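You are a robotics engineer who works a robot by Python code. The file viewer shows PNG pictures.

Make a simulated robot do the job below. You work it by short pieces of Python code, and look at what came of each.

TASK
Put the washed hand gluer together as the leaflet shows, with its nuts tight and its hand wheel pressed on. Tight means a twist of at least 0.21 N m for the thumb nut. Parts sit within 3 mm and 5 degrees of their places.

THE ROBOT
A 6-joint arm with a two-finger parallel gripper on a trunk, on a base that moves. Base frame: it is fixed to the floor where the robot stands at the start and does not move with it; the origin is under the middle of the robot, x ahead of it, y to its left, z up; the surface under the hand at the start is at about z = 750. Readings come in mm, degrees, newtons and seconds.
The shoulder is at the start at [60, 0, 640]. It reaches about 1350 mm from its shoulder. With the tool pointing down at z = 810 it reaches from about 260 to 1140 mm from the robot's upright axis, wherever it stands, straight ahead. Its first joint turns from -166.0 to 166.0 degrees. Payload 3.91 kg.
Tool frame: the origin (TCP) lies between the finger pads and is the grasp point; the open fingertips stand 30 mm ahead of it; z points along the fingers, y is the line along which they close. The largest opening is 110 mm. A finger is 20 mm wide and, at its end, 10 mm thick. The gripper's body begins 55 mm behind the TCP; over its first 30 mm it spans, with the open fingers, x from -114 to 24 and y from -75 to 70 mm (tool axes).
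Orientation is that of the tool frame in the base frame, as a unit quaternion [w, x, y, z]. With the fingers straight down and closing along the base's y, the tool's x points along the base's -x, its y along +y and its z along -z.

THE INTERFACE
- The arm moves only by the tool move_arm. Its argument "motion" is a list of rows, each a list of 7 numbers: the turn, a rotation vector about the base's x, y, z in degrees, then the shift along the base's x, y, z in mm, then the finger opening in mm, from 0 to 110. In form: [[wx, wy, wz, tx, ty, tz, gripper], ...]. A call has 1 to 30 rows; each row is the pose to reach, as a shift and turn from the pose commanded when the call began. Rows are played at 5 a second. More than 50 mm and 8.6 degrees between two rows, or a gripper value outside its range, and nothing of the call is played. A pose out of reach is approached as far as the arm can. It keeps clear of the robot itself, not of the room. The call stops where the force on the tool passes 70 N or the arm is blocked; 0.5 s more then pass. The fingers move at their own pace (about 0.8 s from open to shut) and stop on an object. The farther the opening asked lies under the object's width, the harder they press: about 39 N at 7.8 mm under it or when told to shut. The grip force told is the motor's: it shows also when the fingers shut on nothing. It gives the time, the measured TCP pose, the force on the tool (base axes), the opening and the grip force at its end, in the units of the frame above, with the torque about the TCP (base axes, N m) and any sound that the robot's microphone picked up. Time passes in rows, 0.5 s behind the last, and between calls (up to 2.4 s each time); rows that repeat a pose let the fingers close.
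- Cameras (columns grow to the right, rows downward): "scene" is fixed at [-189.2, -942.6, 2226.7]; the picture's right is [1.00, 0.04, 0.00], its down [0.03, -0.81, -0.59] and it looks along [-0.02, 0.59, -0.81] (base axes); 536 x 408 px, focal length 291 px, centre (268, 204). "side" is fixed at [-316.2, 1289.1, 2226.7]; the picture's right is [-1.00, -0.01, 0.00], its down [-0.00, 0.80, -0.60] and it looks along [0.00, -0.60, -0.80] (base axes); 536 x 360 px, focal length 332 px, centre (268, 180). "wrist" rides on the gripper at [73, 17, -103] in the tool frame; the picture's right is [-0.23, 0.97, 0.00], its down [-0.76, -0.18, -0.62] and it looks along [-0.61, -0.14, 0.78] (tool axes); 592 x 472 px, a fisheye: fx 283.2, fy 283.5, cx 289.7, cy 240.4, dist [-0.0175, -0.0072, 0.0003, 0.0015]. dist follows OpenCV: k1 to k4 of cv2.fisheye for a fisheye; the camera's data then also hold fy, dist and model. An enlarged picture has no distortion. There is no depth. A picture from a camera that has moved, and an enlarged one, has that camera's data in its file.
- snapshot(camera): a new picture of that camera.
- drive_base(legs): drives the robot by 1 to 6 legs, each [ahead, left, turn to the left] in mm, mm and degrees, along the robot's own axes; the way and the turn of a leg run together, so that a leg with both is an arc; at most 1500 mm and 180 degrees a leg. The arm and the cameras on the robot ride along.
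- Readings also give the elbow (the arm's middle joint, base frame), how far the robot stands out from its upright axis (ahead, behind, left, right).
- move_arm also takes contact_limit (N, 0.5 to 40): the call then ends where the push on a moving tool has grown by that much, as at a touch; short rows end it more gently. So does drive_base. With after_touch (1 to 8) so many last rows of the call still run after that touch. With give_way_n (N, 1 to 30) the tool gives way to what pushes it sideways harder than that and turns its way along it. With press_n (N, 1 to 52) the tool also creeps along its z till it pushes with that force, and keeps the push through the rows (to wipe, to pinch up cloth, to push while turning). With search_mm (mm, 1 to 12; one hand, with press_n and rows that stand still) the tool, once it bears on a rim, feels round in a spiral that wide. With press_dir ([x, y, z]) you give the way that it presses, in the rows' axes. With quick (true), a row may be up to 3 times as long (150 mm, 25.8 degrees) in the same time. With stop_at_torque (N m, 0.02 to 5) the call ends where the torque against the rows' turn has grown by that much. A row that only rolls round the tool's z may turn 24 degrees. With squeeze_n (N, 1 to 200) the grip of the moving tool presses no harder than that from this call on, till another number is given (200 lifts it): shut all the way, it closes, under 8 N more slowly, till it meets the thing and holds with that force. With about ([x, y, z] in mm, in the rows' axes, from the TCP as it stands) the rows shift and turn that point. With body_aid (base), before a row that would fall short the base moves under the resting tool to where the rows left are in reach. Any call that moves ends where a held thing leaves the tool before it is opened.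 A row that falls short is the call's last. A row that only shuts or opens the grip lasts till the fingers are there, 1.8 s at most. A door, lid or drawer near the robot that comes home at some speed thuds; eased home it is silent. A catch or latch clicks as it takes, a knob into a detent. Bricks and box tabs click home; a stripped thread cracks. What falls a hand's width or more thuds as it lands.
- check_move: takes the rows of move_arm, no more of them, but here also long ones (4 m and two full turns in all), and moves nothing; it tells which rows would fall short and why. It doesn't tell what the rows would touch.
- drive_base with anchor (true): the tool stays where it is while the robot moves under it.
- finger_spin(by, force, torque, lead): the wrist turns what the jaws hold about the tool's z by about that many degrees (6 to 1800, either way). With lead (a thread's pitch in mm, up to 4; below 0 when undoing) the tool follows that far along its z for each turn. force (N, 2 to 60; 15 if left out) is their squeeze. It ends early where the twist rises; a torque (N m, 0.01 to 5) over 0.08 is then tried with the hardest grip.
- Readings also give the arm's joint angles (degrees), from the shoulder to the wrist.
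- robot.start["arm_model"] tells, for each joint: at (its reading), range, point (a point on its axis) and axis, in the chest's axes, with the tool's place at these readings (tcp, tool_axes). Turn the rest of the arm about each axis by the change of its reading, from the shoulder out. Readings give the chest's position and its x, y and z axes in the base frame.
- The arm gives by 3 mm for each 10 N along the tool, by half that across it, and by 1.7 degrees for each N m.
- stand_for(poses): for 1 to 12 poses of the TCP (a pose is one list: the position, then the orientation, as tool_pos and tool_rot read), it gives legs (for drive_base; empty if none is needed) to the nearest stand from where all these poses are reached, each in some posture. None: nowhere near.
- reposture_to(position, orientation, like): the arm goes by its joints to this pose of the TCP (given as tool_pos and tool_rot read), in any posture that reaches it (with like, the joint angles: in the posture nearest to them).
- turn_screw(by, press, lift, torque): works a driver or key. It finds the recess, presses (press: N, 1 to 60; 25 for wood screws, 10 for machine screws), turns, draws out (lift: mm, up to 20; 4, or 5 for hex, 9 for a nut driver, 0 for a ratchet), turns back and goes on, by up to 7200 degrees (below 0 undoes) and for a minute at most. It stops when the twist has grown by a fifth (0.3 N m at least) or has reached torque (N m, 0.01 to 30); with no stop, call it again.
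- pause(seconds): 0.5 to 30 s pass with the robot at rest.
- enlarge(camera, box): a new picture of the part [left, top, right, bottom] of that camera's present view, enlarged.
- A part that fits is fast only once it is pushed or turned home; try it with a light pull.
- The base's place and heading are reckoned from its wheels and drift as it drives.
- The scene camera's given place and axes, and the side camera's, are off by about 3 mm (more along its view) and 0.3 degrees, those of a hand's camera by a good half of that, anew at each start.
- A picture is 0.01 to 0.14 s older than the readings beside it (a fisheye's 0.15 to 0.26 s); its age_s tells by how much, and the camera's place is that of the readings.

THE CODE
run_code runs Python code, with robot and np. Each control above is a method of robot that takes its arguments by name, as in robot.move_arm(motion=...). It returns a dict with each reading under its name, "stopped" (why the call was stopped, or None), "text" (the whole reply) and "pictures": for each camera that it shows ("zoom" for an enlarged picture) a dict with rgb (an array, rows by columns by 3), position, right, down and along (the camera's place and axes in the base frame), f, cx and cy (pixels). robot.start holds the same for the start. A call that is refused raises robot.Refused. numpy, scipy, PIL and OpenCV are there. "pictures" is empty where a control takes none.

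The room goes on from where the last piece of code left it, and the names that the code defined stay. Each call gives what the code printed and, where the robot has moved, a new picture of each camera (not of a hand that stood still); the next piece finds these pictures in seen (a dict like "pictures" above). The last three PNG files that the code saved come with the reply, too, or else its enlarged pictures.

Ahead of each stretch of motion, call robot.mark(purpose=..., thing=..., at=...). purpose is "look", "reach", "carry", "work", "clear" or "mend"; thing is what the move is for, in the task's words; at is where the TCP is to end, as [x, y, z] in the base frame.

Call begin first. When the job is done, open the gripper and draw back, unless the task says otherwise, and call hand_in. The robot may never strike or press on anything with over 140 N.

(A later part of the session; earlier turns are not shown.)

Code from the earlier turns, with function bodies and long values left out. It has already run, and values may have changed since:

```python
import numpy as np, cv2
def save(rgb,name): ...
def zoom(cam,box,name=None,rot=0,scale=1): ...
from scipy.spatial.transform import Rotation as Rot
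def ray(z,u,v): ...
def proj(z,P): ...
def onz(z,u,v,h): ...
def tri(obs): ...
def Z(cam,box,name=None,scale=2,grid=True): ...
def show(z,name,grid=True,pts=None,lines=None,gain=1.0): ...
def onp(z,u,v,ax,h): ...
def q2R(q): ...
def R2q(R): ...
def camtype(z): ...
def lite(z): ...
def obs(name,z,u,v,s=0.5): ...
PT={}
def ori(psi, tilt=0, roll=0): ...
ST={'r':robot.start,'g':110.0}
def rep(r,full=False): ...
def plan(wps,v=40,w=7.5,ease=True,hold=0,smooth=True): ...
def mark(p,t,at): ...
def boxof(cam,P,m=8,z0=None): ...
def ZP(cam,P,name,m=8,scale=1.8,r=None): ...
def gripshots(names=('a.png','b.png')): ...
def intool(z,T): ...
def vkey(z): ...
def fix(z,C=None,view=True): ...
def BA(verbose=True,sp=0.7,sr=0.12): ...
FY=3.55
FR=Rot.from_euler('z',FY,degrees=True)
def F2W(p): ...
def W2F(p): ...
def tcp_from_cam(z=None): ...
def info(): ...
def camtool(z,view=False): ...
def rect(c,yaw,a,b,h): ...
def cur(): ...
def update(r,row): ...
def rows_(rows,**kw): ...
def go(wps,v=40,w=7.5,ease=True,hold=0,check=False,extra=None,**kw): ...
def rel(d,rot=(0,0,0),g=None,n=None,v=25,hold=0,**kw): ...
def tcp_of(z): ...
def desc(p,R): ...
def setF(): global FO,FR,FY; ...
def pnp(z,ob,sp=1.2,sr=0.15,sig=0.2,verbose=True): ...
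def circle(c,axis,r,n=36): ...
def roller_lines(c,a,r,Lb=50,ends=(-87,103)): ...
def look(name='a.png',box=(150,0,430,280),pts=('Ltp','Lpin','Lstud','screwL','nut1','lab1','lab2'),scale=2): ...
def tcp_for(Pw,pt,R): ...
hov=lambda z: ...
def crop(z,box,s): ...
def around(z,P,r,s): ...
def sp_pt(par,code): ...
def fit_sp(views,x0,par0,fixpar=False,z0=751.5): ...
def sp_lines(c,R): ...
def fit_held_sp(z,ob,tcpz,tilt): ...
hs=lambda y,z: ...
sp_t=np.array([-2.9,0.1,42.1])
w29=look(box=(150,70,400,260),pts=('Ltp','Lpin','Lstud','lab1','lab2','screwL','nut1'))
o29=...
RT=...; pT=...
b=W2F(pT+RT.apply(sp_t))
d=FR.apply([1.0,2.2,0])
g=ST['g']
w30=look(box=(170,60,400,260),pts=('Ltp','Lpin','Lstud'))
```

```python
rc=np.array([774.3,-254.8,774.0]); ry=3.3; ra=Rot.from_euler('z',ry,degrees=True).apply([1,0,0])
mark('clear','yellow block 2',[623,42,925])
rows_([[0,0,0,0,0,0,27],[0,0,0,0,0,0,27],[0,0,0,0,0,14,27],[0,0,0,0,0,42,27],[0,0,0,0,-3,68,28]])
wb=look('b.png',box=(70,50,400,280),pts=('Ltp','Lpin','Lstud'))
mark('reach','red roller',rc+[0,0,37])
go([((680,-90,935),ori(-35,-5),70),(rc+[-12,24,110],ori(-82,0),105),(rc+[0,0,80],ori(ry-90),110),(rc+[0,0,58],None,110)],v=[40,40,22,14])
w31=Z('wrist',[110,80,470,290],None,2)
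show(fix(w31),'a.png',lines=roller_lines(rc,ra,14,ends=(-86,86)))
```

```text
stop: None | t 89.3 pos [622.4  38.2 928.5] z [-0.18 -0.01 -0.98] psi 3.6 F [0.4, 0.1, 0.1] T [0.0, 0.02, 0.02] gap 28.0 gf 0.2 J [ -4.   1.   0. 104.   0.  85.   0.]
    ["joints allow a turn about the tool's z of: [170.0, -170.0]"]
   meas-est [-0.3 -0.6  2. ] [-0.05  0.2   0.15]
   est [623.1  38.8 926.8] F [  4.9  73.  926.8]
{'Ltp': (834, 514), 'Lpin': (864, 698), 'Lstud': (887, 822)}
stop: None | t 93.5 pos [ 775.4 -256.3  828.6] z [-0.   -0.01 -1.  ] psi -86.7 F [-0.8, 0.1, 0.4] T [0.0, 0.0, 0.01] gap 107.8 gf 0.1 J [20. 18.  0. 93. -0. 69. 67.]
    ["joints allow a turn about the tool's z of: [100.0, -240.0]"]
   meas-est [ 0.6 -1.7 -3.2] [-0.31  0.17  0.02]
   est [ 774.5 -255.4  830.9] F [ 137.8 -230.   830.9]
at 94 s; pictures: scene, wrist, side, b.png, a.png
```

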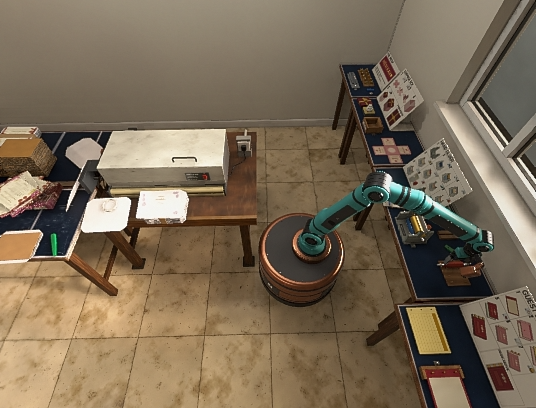

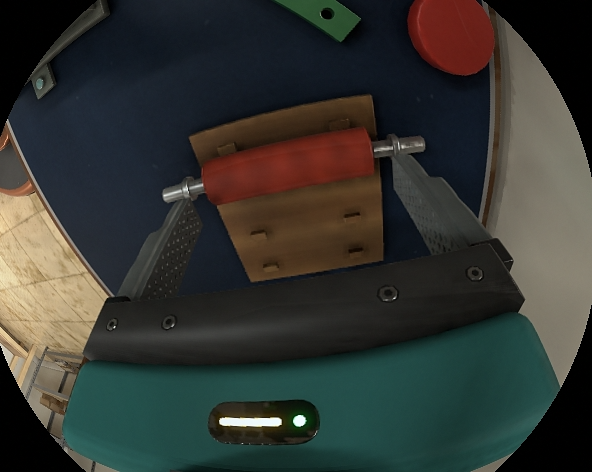

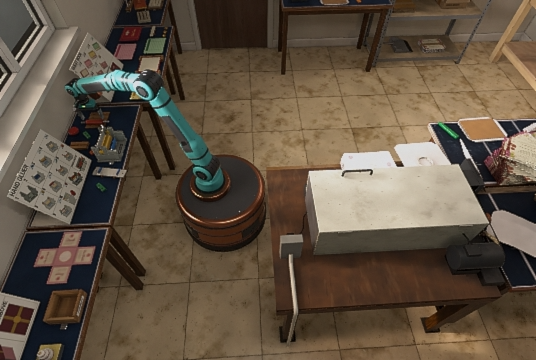

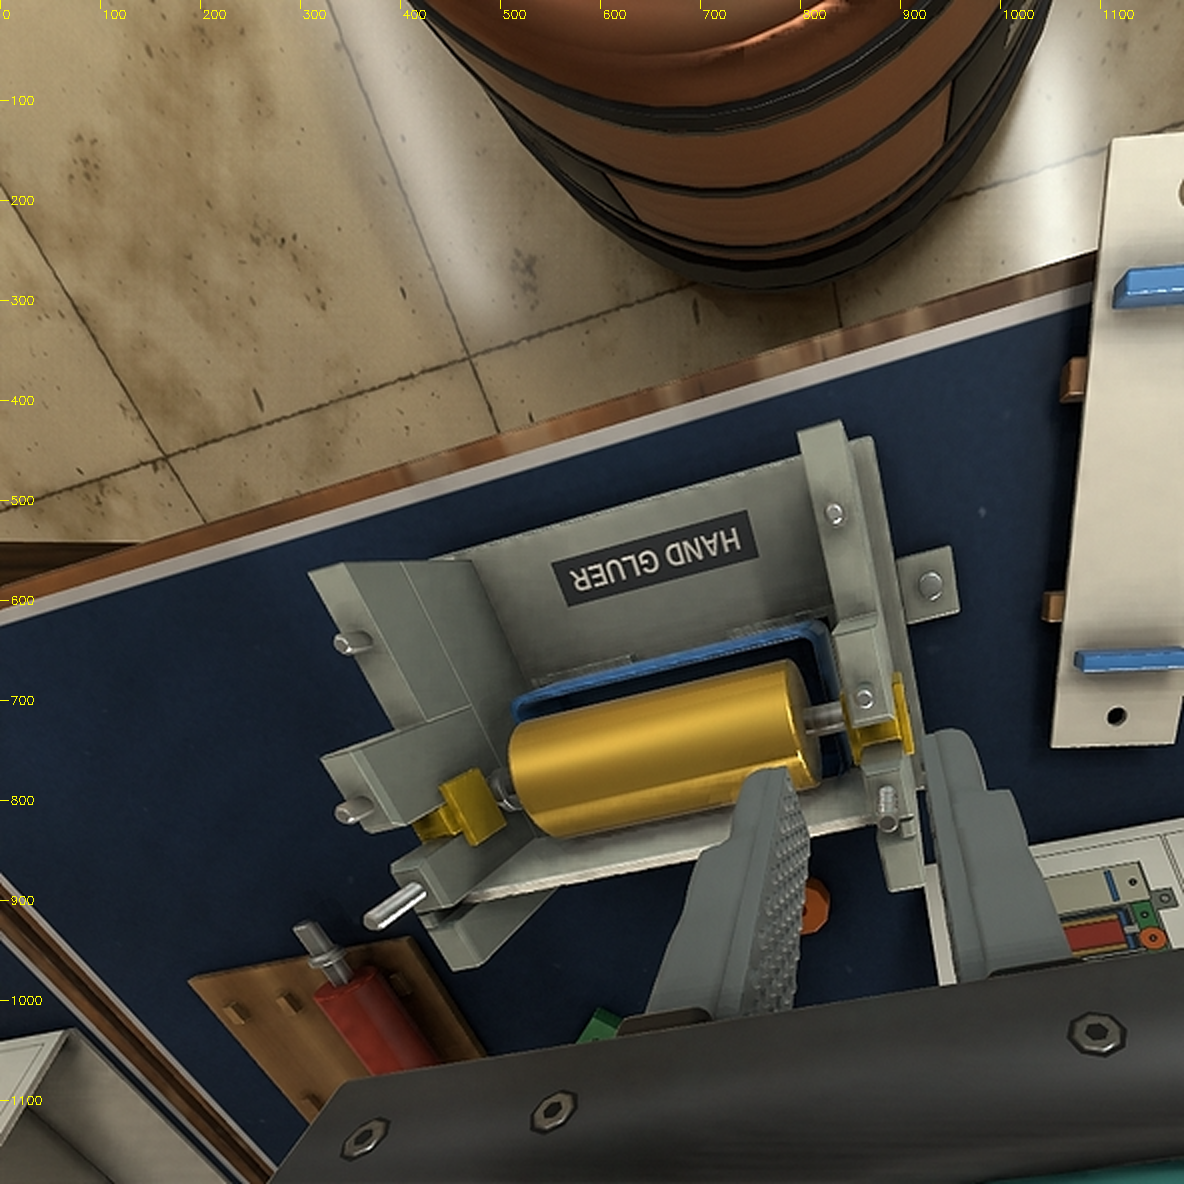

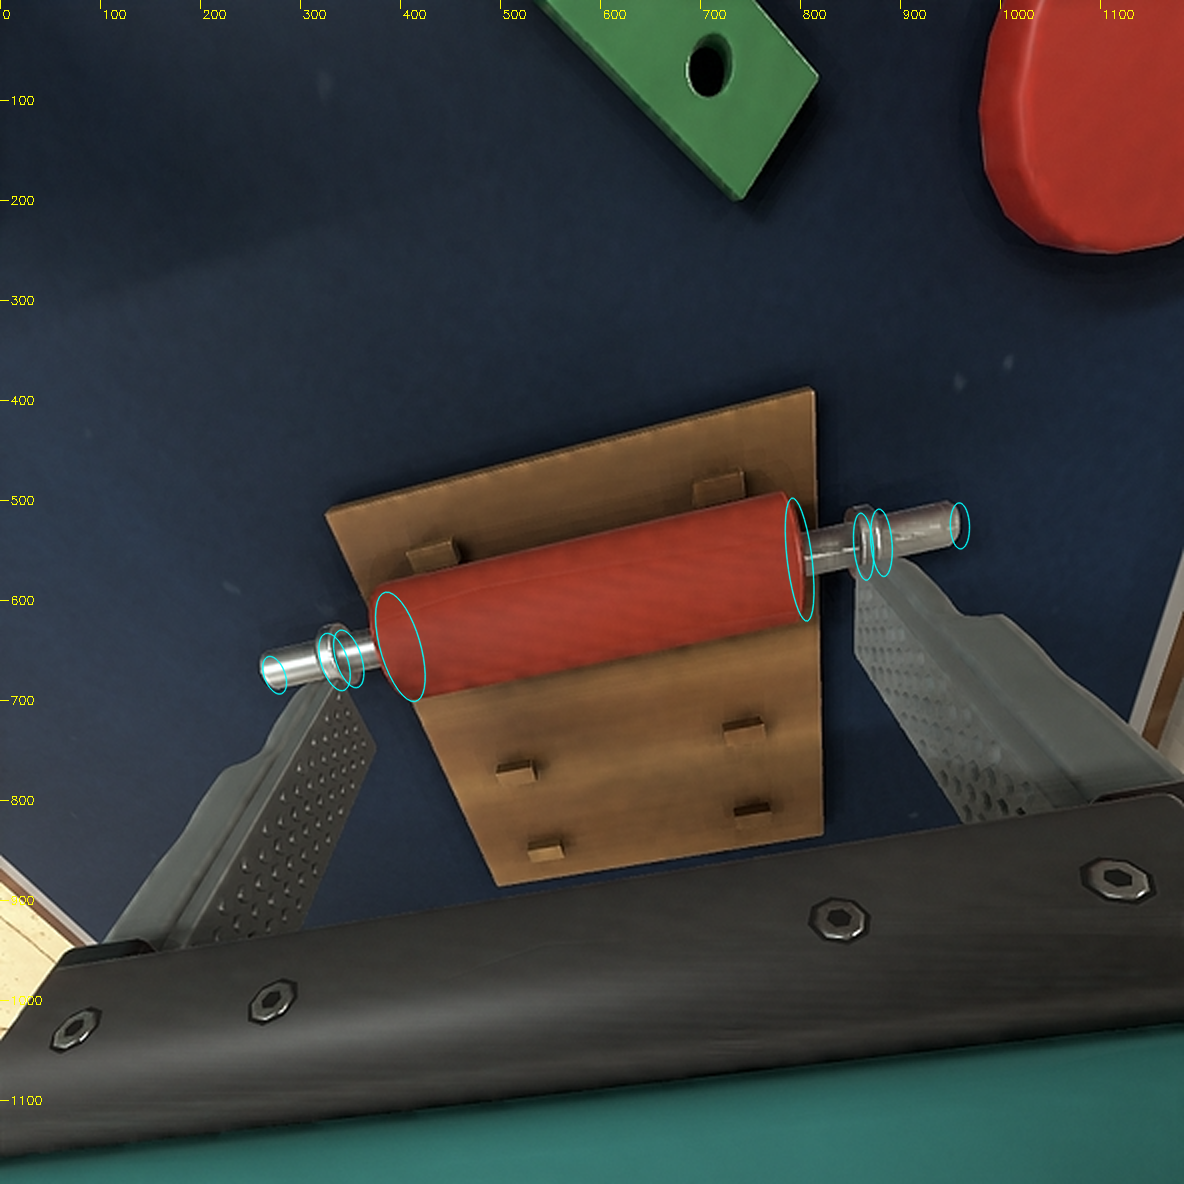

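```python
W=fix(w31); pT,RT=tcp_of(w31); print(desc(pT,RT))
for h in (772,774,776):
    a=onz(W,333,655,h); b=onz(W,864,537,h); print(h,(a+b)/2,np.linalg.norm(a-b),np.degrees(np.arctan2(b[1]-a[1],b[0]-a[0])), onz(W,709,65,h-11.2),PT['cap2b'])
wz=Z('wrist',[150,120,435,215],'a.png',2)
wh=Z('wrist',[395,0,505,90],'b.png',1.6)
```

```text
W [ 774.3 -256.7  829. ] F [ 137.6 -231.3  829. ] zF(deg) [-0.21 -0.28] psiF -90.23
772 [ 772.37 -253.7   772.  ] 134.87576736624072 3.448498775417276 [ 810.17 -165.92  760.8 ] [ 810.11 -166.1   762.83]
774 [ 772.54 -252.84  774.  ] 133.1764945757236 3.4484987754172876 [ 809.88 -166.15  762.8 ] [ 810.11 -166.1   762.83]
776 [ 772.71 -251.97  776.  ] 131.47722178520635 3.4484987754172782 [ 809.6  -166.37  764.8 ] [ 810.11 -166.1   762.83]
at 94 s; pictures: a.png, b.png
```

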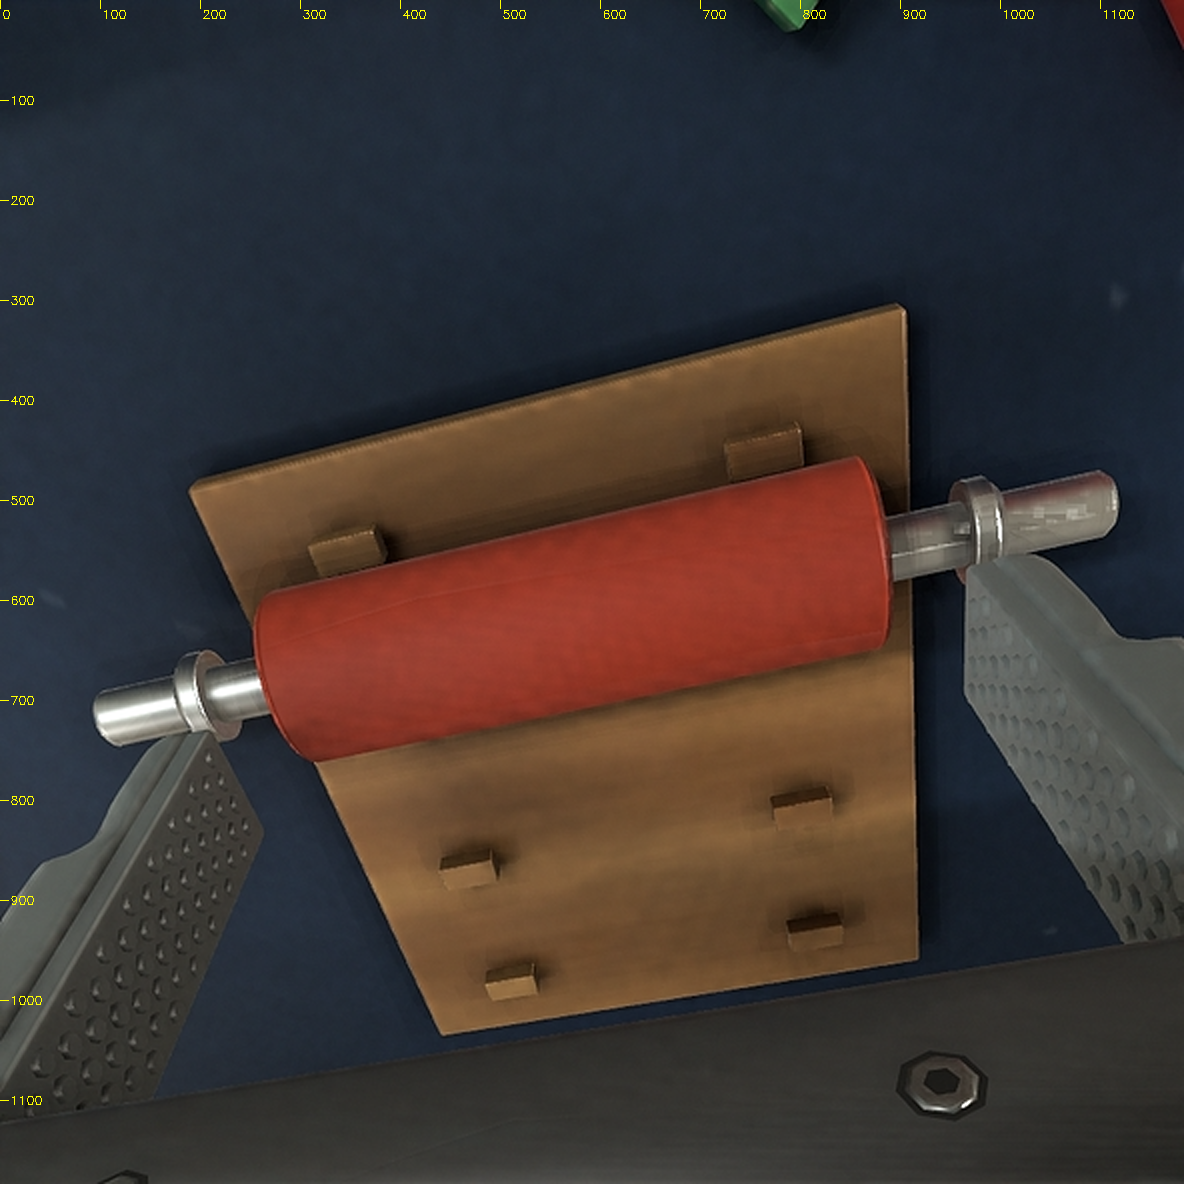

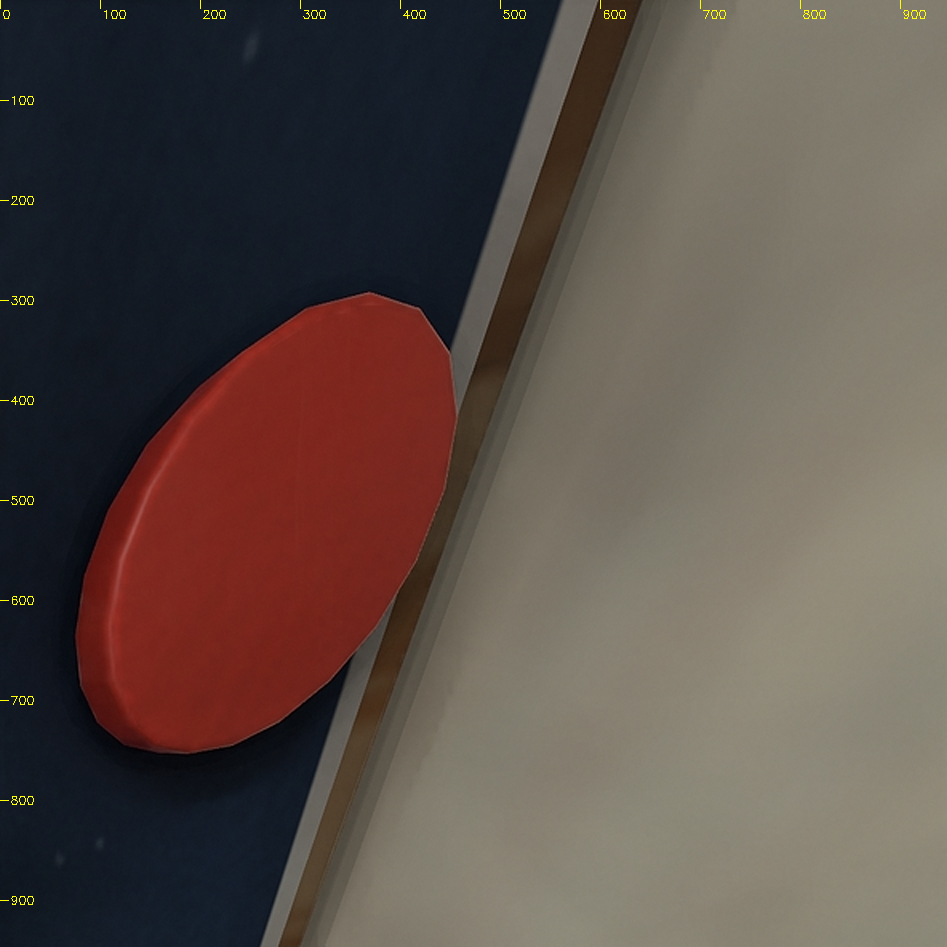

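```python
r=rows_([[0,0,.1,-1.5,3.8,-5,108],[0,0,.1,-1.5,3.8,-10,108],[0,0,.1,-1.5,3.8,-14,105],[0,0,.1,-1.5,3.8,-17,105],[0,0,.1,-1.5,3.8,-19.5,105]],contact_limit=3)
w32=Z('wrist',[130,120,455,240],'a.png',2); print(desc(*tcp_of(w32)))
```

```text
stop: None | t 95.0 pos [ 773.  -250.7  811.3] z [-0. -0. -1.] psi -86.7 F [0.4, -0.4, 0.8] T [0.0, -0.01, -0.05] gap 105.0 gf 0.1 J [19. 18.  0. 94. -0. 67. 68.]
    ["joints allow a turn about the tool's z of: [100.0, -240.0]"]
   meas-est [-0.2  0.4  0.2] [-0.09  0.15 -0.12]
   est [ 772.9 -251.5  811.5] F [ 136.5 -226.   811.5]
W [ 772.6 -251.7  812. ] F [ 136.1 -226.2  812. ] zF(deg) [-0.19 -0.12] psiF -90.29
at 95 s; pictures: scene, wrist, side, a.png
```

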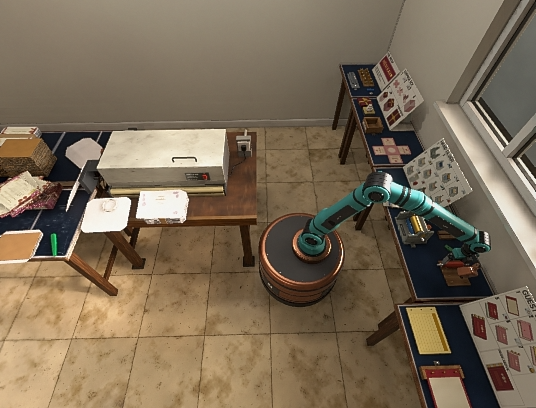

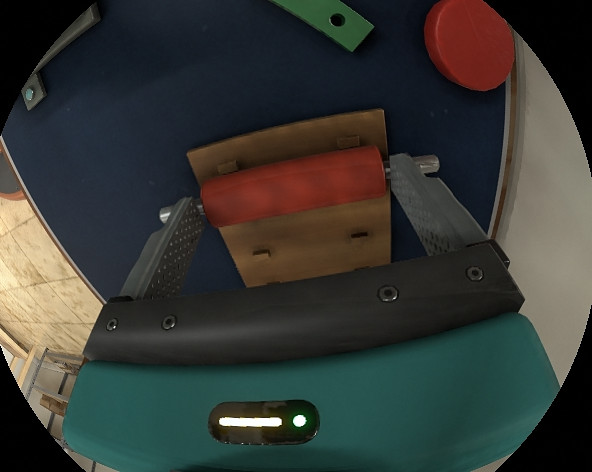

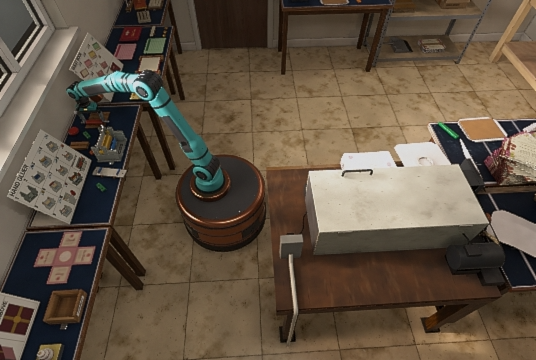

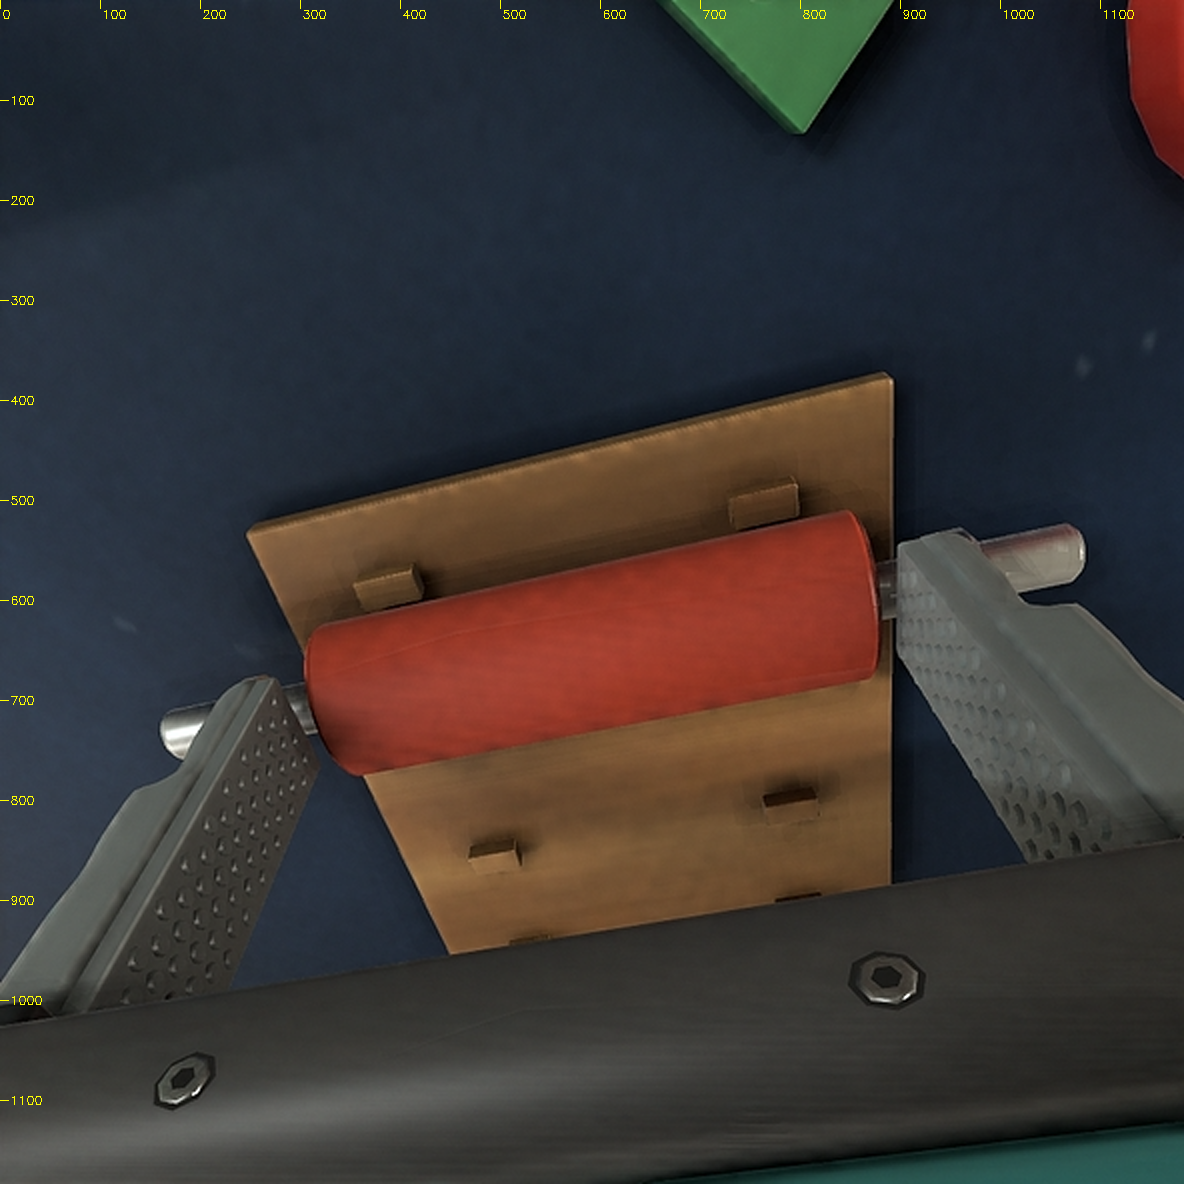

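```python
rows_([[0,0,0,0,0,-1.7,105],[0,0,0,0,0,-1.7,88],[0,0,0,0,0,-1.7,88]],squeeze_n=35)
w33=Z('wrist',[130,120,455,240],None,2); pT,RT=tcp_of(w33); print(desc(pT,RT))
show(camtool(w33),'a.png',lines=roller_lines(np.array([-1,0,36.]),np.array([0,1.,0]),14,ends=(-86,86)))
```

```text
stop: None | t 95.9 pos [ 772.5 -249.8  810.5] z [-0. -0. -1.] psi -86.7 F [0.0, -0.9, 3.6] T [-0.05, 0.09, -0.01] gap 99.3 gf 34.1 J [19. 18.  0. 95. -0. 67. 68.]
    ['mean force: [0.19, -0.16, 2.71]', "joints allow a turn about the tool's z of: [100.0, -240.0]"]
   meas-est [-0.2  0.9  0.1] [-0.1   0.13 -0.02]
   est [ 772.9 -251.3  809.8] F [ 136.5 -225.8  809.8]
W [ 772.9 -251.4  809.3] F [ 136.5 -226.   809.3] zF(deg) [-0.22 -0.18] psiF -90.16
at 96 s; pictures: scene, wrist, side, a.png
```

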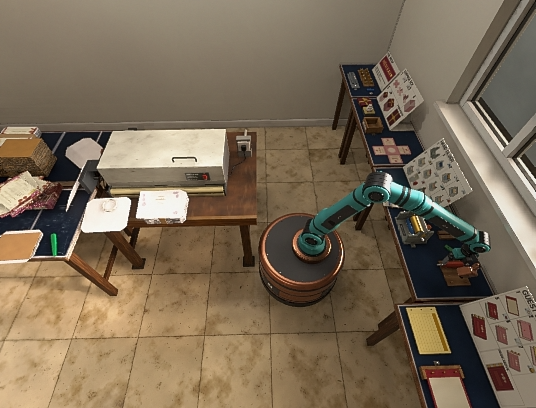

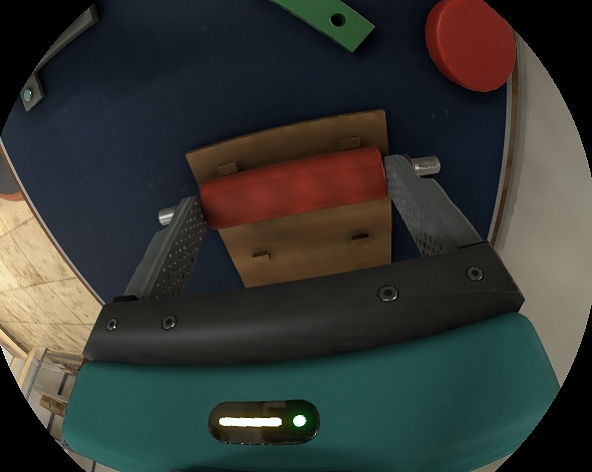

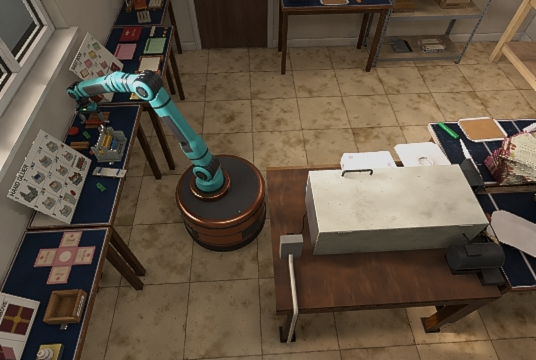

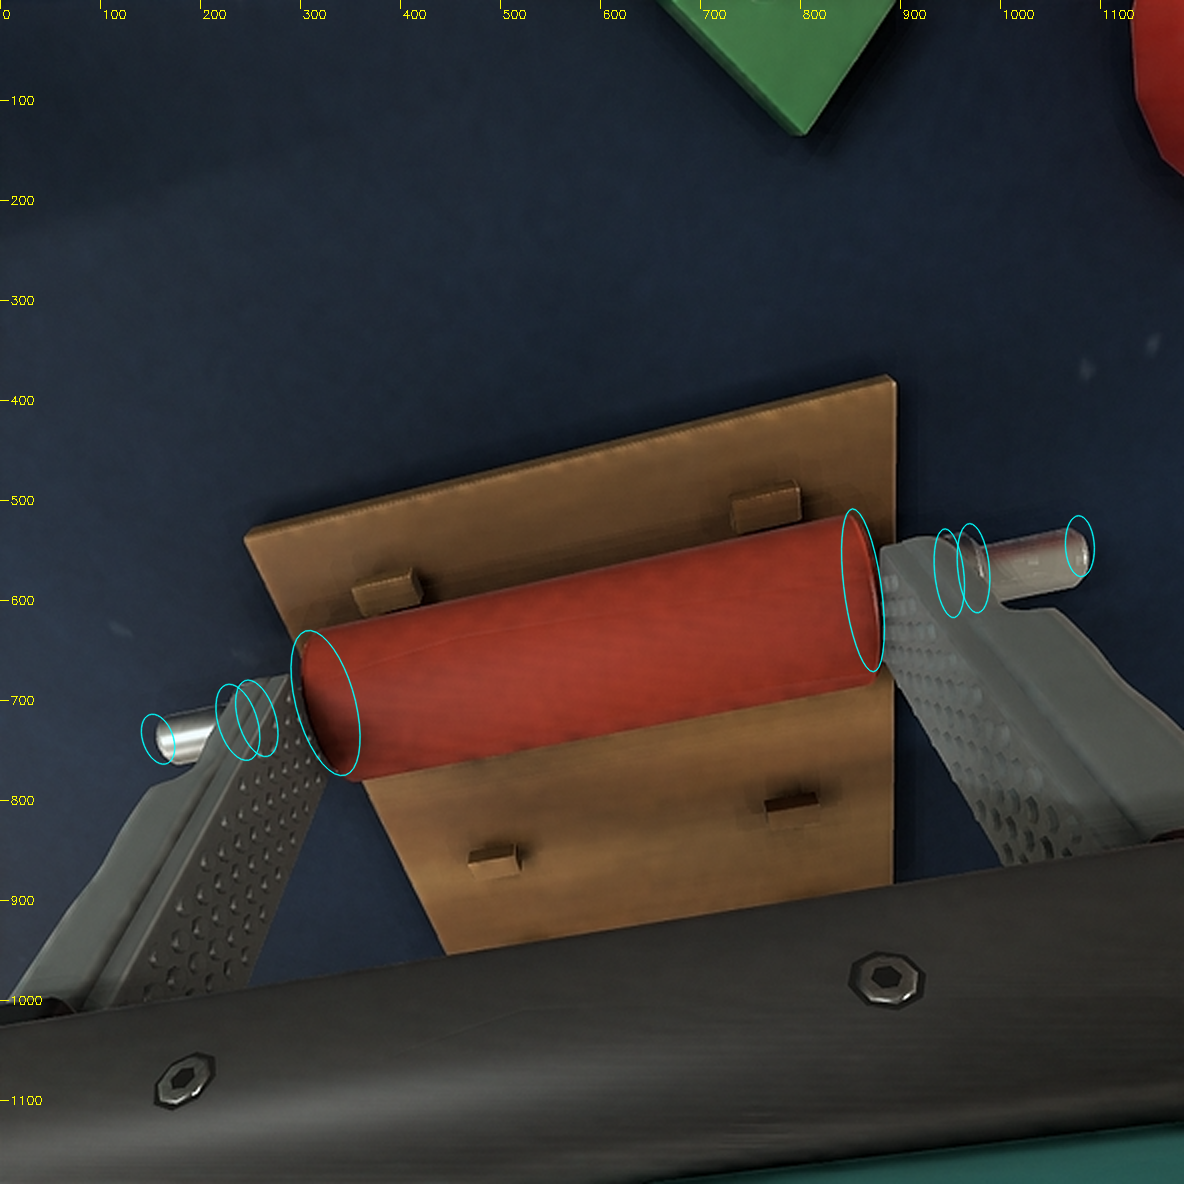

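```python
rr_t=np.array([-2.6,0.5,36.3]); Rr=ori(FY,0)
hr=lambda z: tcp_for(F2W([0,0,z]),rr_t,Rr)
mark('carry','red roller',hr(847.5))
p,R=cur()
go([(p+[0,0,35],None,None),((745,-205,915),ori(-65),None),((665,-85,950),ori(-15),None),(hr(912)+[3,-4,0],Rr,None),(hr(895),None,None),(hr(872),None,None)],v=[20,38,38,30,14,10])
w34=look(box=(90,40,500,270),pts=('Ltp','Lpin','Lstud','Rtp','Rpin','Rstud','lab1','lab2','lab3','lab4'))
```

```text
stop: None | t 100.7 pos [619.8 -32.8 907.8] z [-0.  0. -1.] psi 3.4 F [0.7, 0.6, -1.3] T [-0.03, 0.0, 0.02] gap 99.3 gf 34.8 J [  4.  -2.   0. 110.   0.  73.  -7.]
    ["joints allow a turn about the tool's z of: [180.0, -160.0]"]
   meas-est [ 0.6  1.6 -0.3] [ 0.19  0.13 -0.07]
   est [620.3 -34.7 908.2] F [ -2.5  -0.2 908.2]
{'Ltp': (788, 465), 'Lpin': (823, 657), 'Lstud': (831, 770), 'Rtp': (292, 603), 'Rpin': (322, 770), 'Rstud': (354, 862), 'lab1': (623, 451), 'lab2': (628, 499), 'lab3': (447, 551), 'lab4': (432, 508)}
at 101 s; pictures: scene, wrist, side, a.png
```

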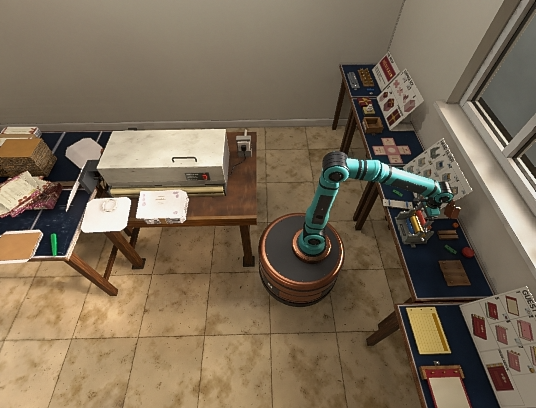

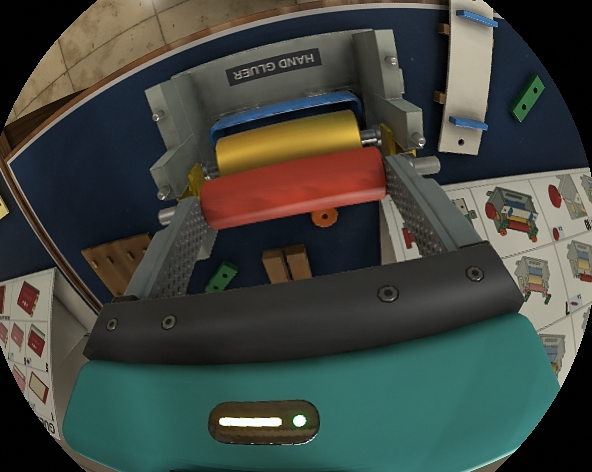

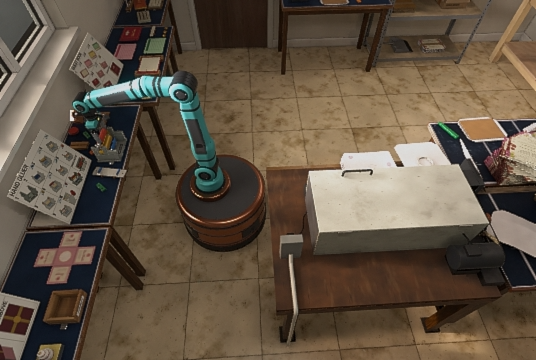

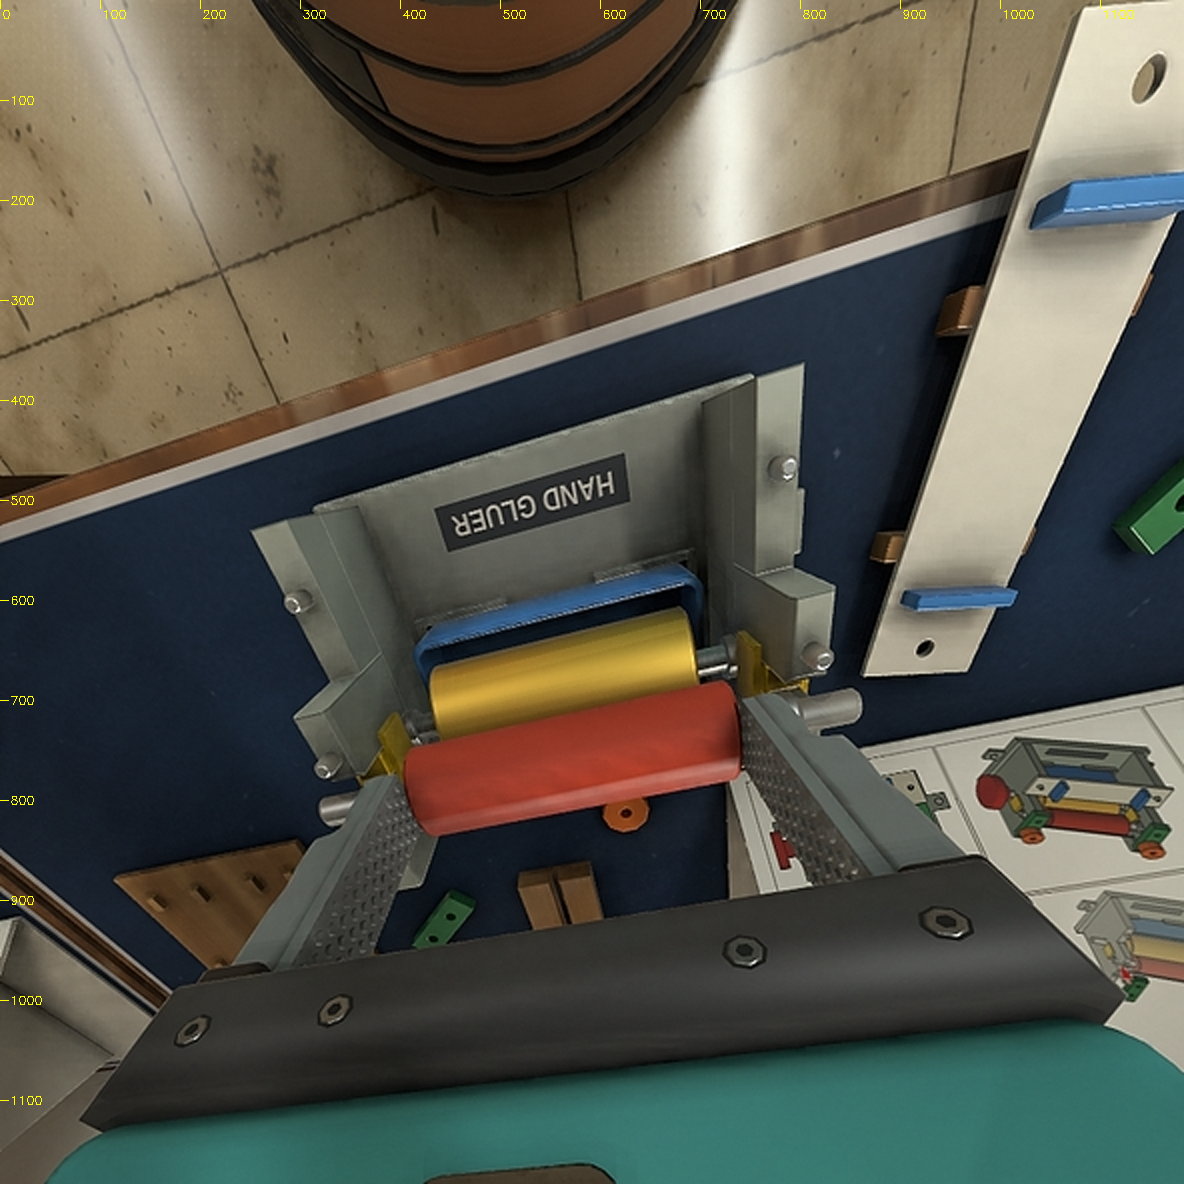

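```python
pT,RT=pnp(w34,{'Ltp':(789,467),'Lpin':(824,660),'Rtp':(292,603),'Rpin':(322,771),'lab1':(625,453),'lab2':(630,501),'lab3':(448,552),'lab4':(433,509),'ftL':(925,647),'ftR':(1149,78),'nut1':(626,813),'cap2a':(453,914)},sp=1.5,sr=0.2)
c=pT+RT.apply(rr_t); print('roller centre',W2F(c),'ends',W2F(pT+RT.apply(rr_t+[0,76,0])),W2F(pT+RT.apply(rr_t-[0,76,0])))
wz=Z('wrist',[140,110,460,240],None,2)
show(fix(wz),'a.png',lines=roller_lines(c,RT.apply([0,1.,0]),14,ends=(-85,85)))
```

```text
pnp res [0.35 0.45 0.68 0.34 0.33 0.18 0.2  0.45 0.26 0.36 0.99 1.32] corr [ 1.21 -1.23 -0.96 -0.26 -0.34 -0.23] 
   W [620.7 -33.4 908.5] F [ -2.    1.1 908.5] zF(deg) [ 0.04 -0.19] psiF -0.06
roller centre [  0.65   1.43 872.18] ends [  0.74  77.43 871.92] [  0.56 -74.57 872.43]
at 101 s; pictures: a.png
```

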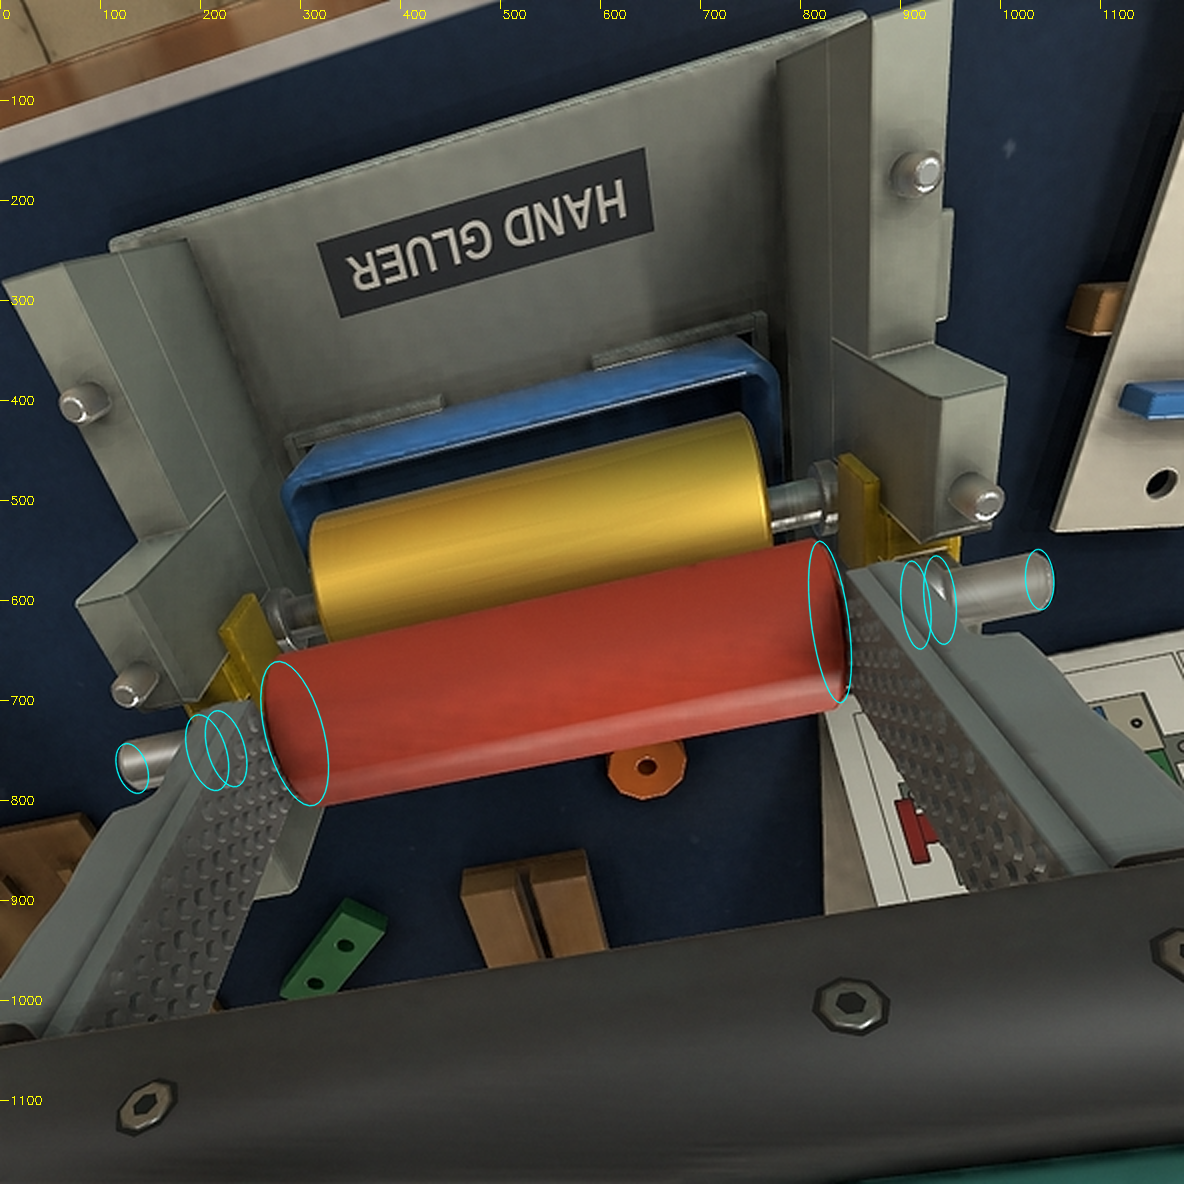

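```python
d=FR.apply([-0.4,-0.7,0]); g=ST['g']
r=rows_([[0,0,0,d[0],d[1],-k,g] for k in (2,5,8,11,14,17,20,22,24,26,28)],contact_limit=6)
w35=look(box=(110,40,500,270),pts=('Ltp','Lpin','Lstud','Rtp','Rpin','Rstud','lab1','lab2','lab3','lab4'))
```

```text
stop: stopped in row 10: the force on the tool changed by as much as was asked; the commanded pose now lies on the row's line, as far along as the tool got | t 103.2 pos [619.5 -34.5 887.1] z [-0.  0. -1.] psi 3.7 F [0.7, 0.8, -1.5] T [-0.06, 0.04, -0.01] gap 99.3 gf 34.9 J [  4.  -2.   0. 111.   0.  70.  -7.]
    ["joints allow a turn about the tool's z of: [180.0, -160.0]", "stopped in row 10: the force on the tool changed by as much as was asked; the commanded pose now lies on the row's line, as far along as the tool got"]
   est [619.8 -35.  887.1] F [ -2.9  -0.4 887.1]
{'Ltp': (797, 462), 'Lpin': (840, 697), 'Lstud': (845, 832), 'Rtp': (194, 626), 'Rpin': (229, 826), 'Rstud': (270, 935), 'lab1': (590, 443), 'lab2': (595, 500), 'lab3': (383, 559), 'lab4': (366, 509)}
at 103 s; pictures: scene, wrist, side, a.png
```

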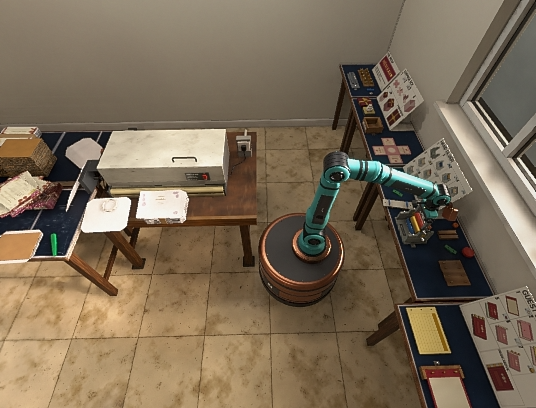

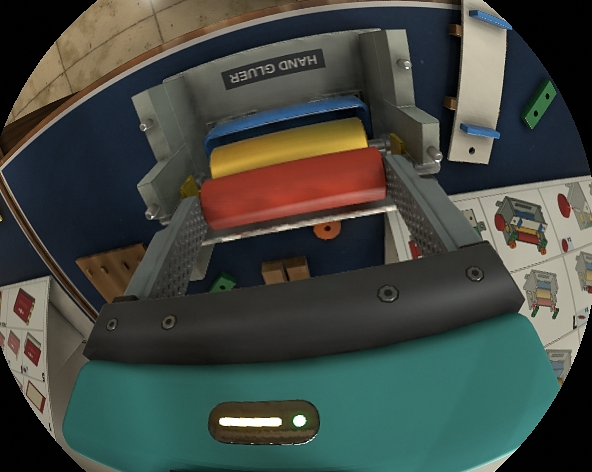

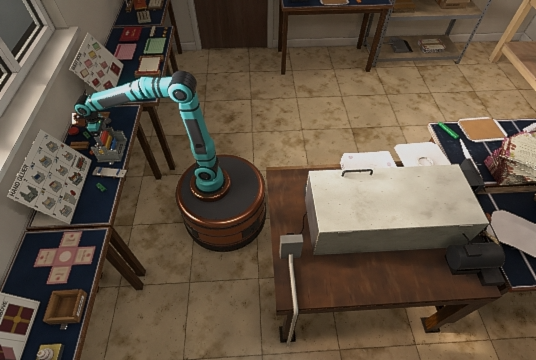

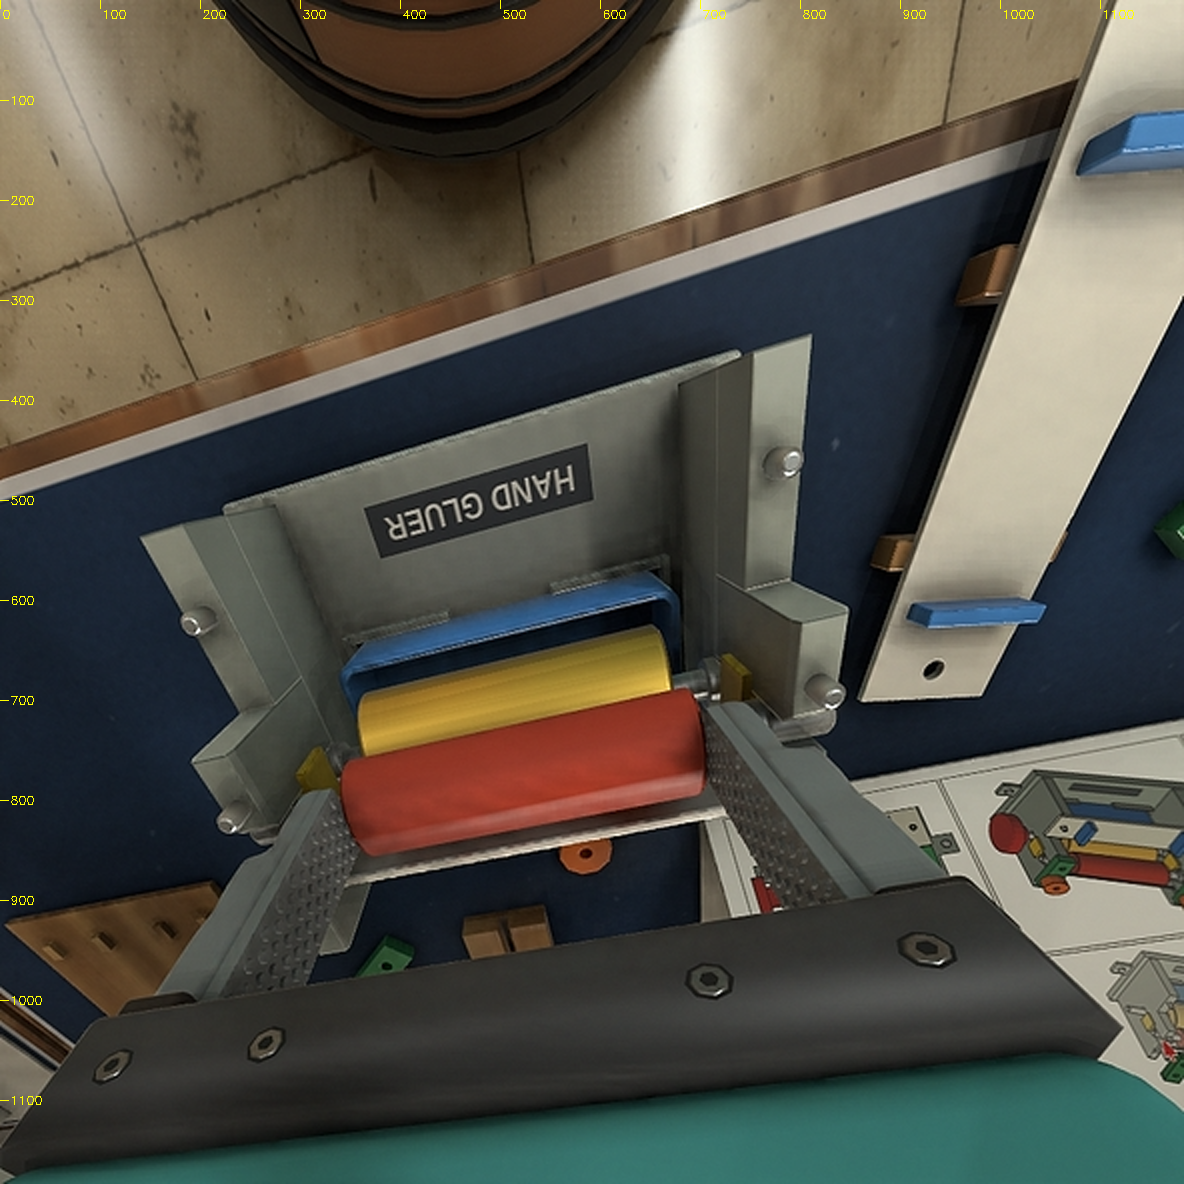

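```python
pT,RT=pnp(w35,{'Ltp':(791,461),'Lpin':(833,696),'Rtp':(190,623),'Rpin':(227,824),'lab1':(587,443),'lab2':(593,499),'lab3':(381,558),'lab4':(364,508),'ftL':(934,669)},sp=1.5,sr=0.2)
print(W2F(pT+RT.apply(rr_t)))
sx=ZP('scene',[F2W([0,-82,845])],'b.png',m=1,scale=2,r=55); dx=ZP('side',[F2W([0,82,845])],'c.png',m=1,scale=2.3,r=55)
wz=Z('wrist',[360,110,460,200],'a.png',1.6)
```

```text
pnp res [0.12 0.11 0.33 0.25 0.16 0.06 0.09 0.1  0.09] corr [ 1.44  0.61 -0.43  0.01 -0.08 -0.14] 
   W [620.5 -34.2 887.9] F [ -2.2   0.3 887.9] zF(deg) [-0.2  -0.03] psiF 0.10
[  0.31   0.75 851.56]
at 103 s; pictures: b.png, c.png, a.png
```

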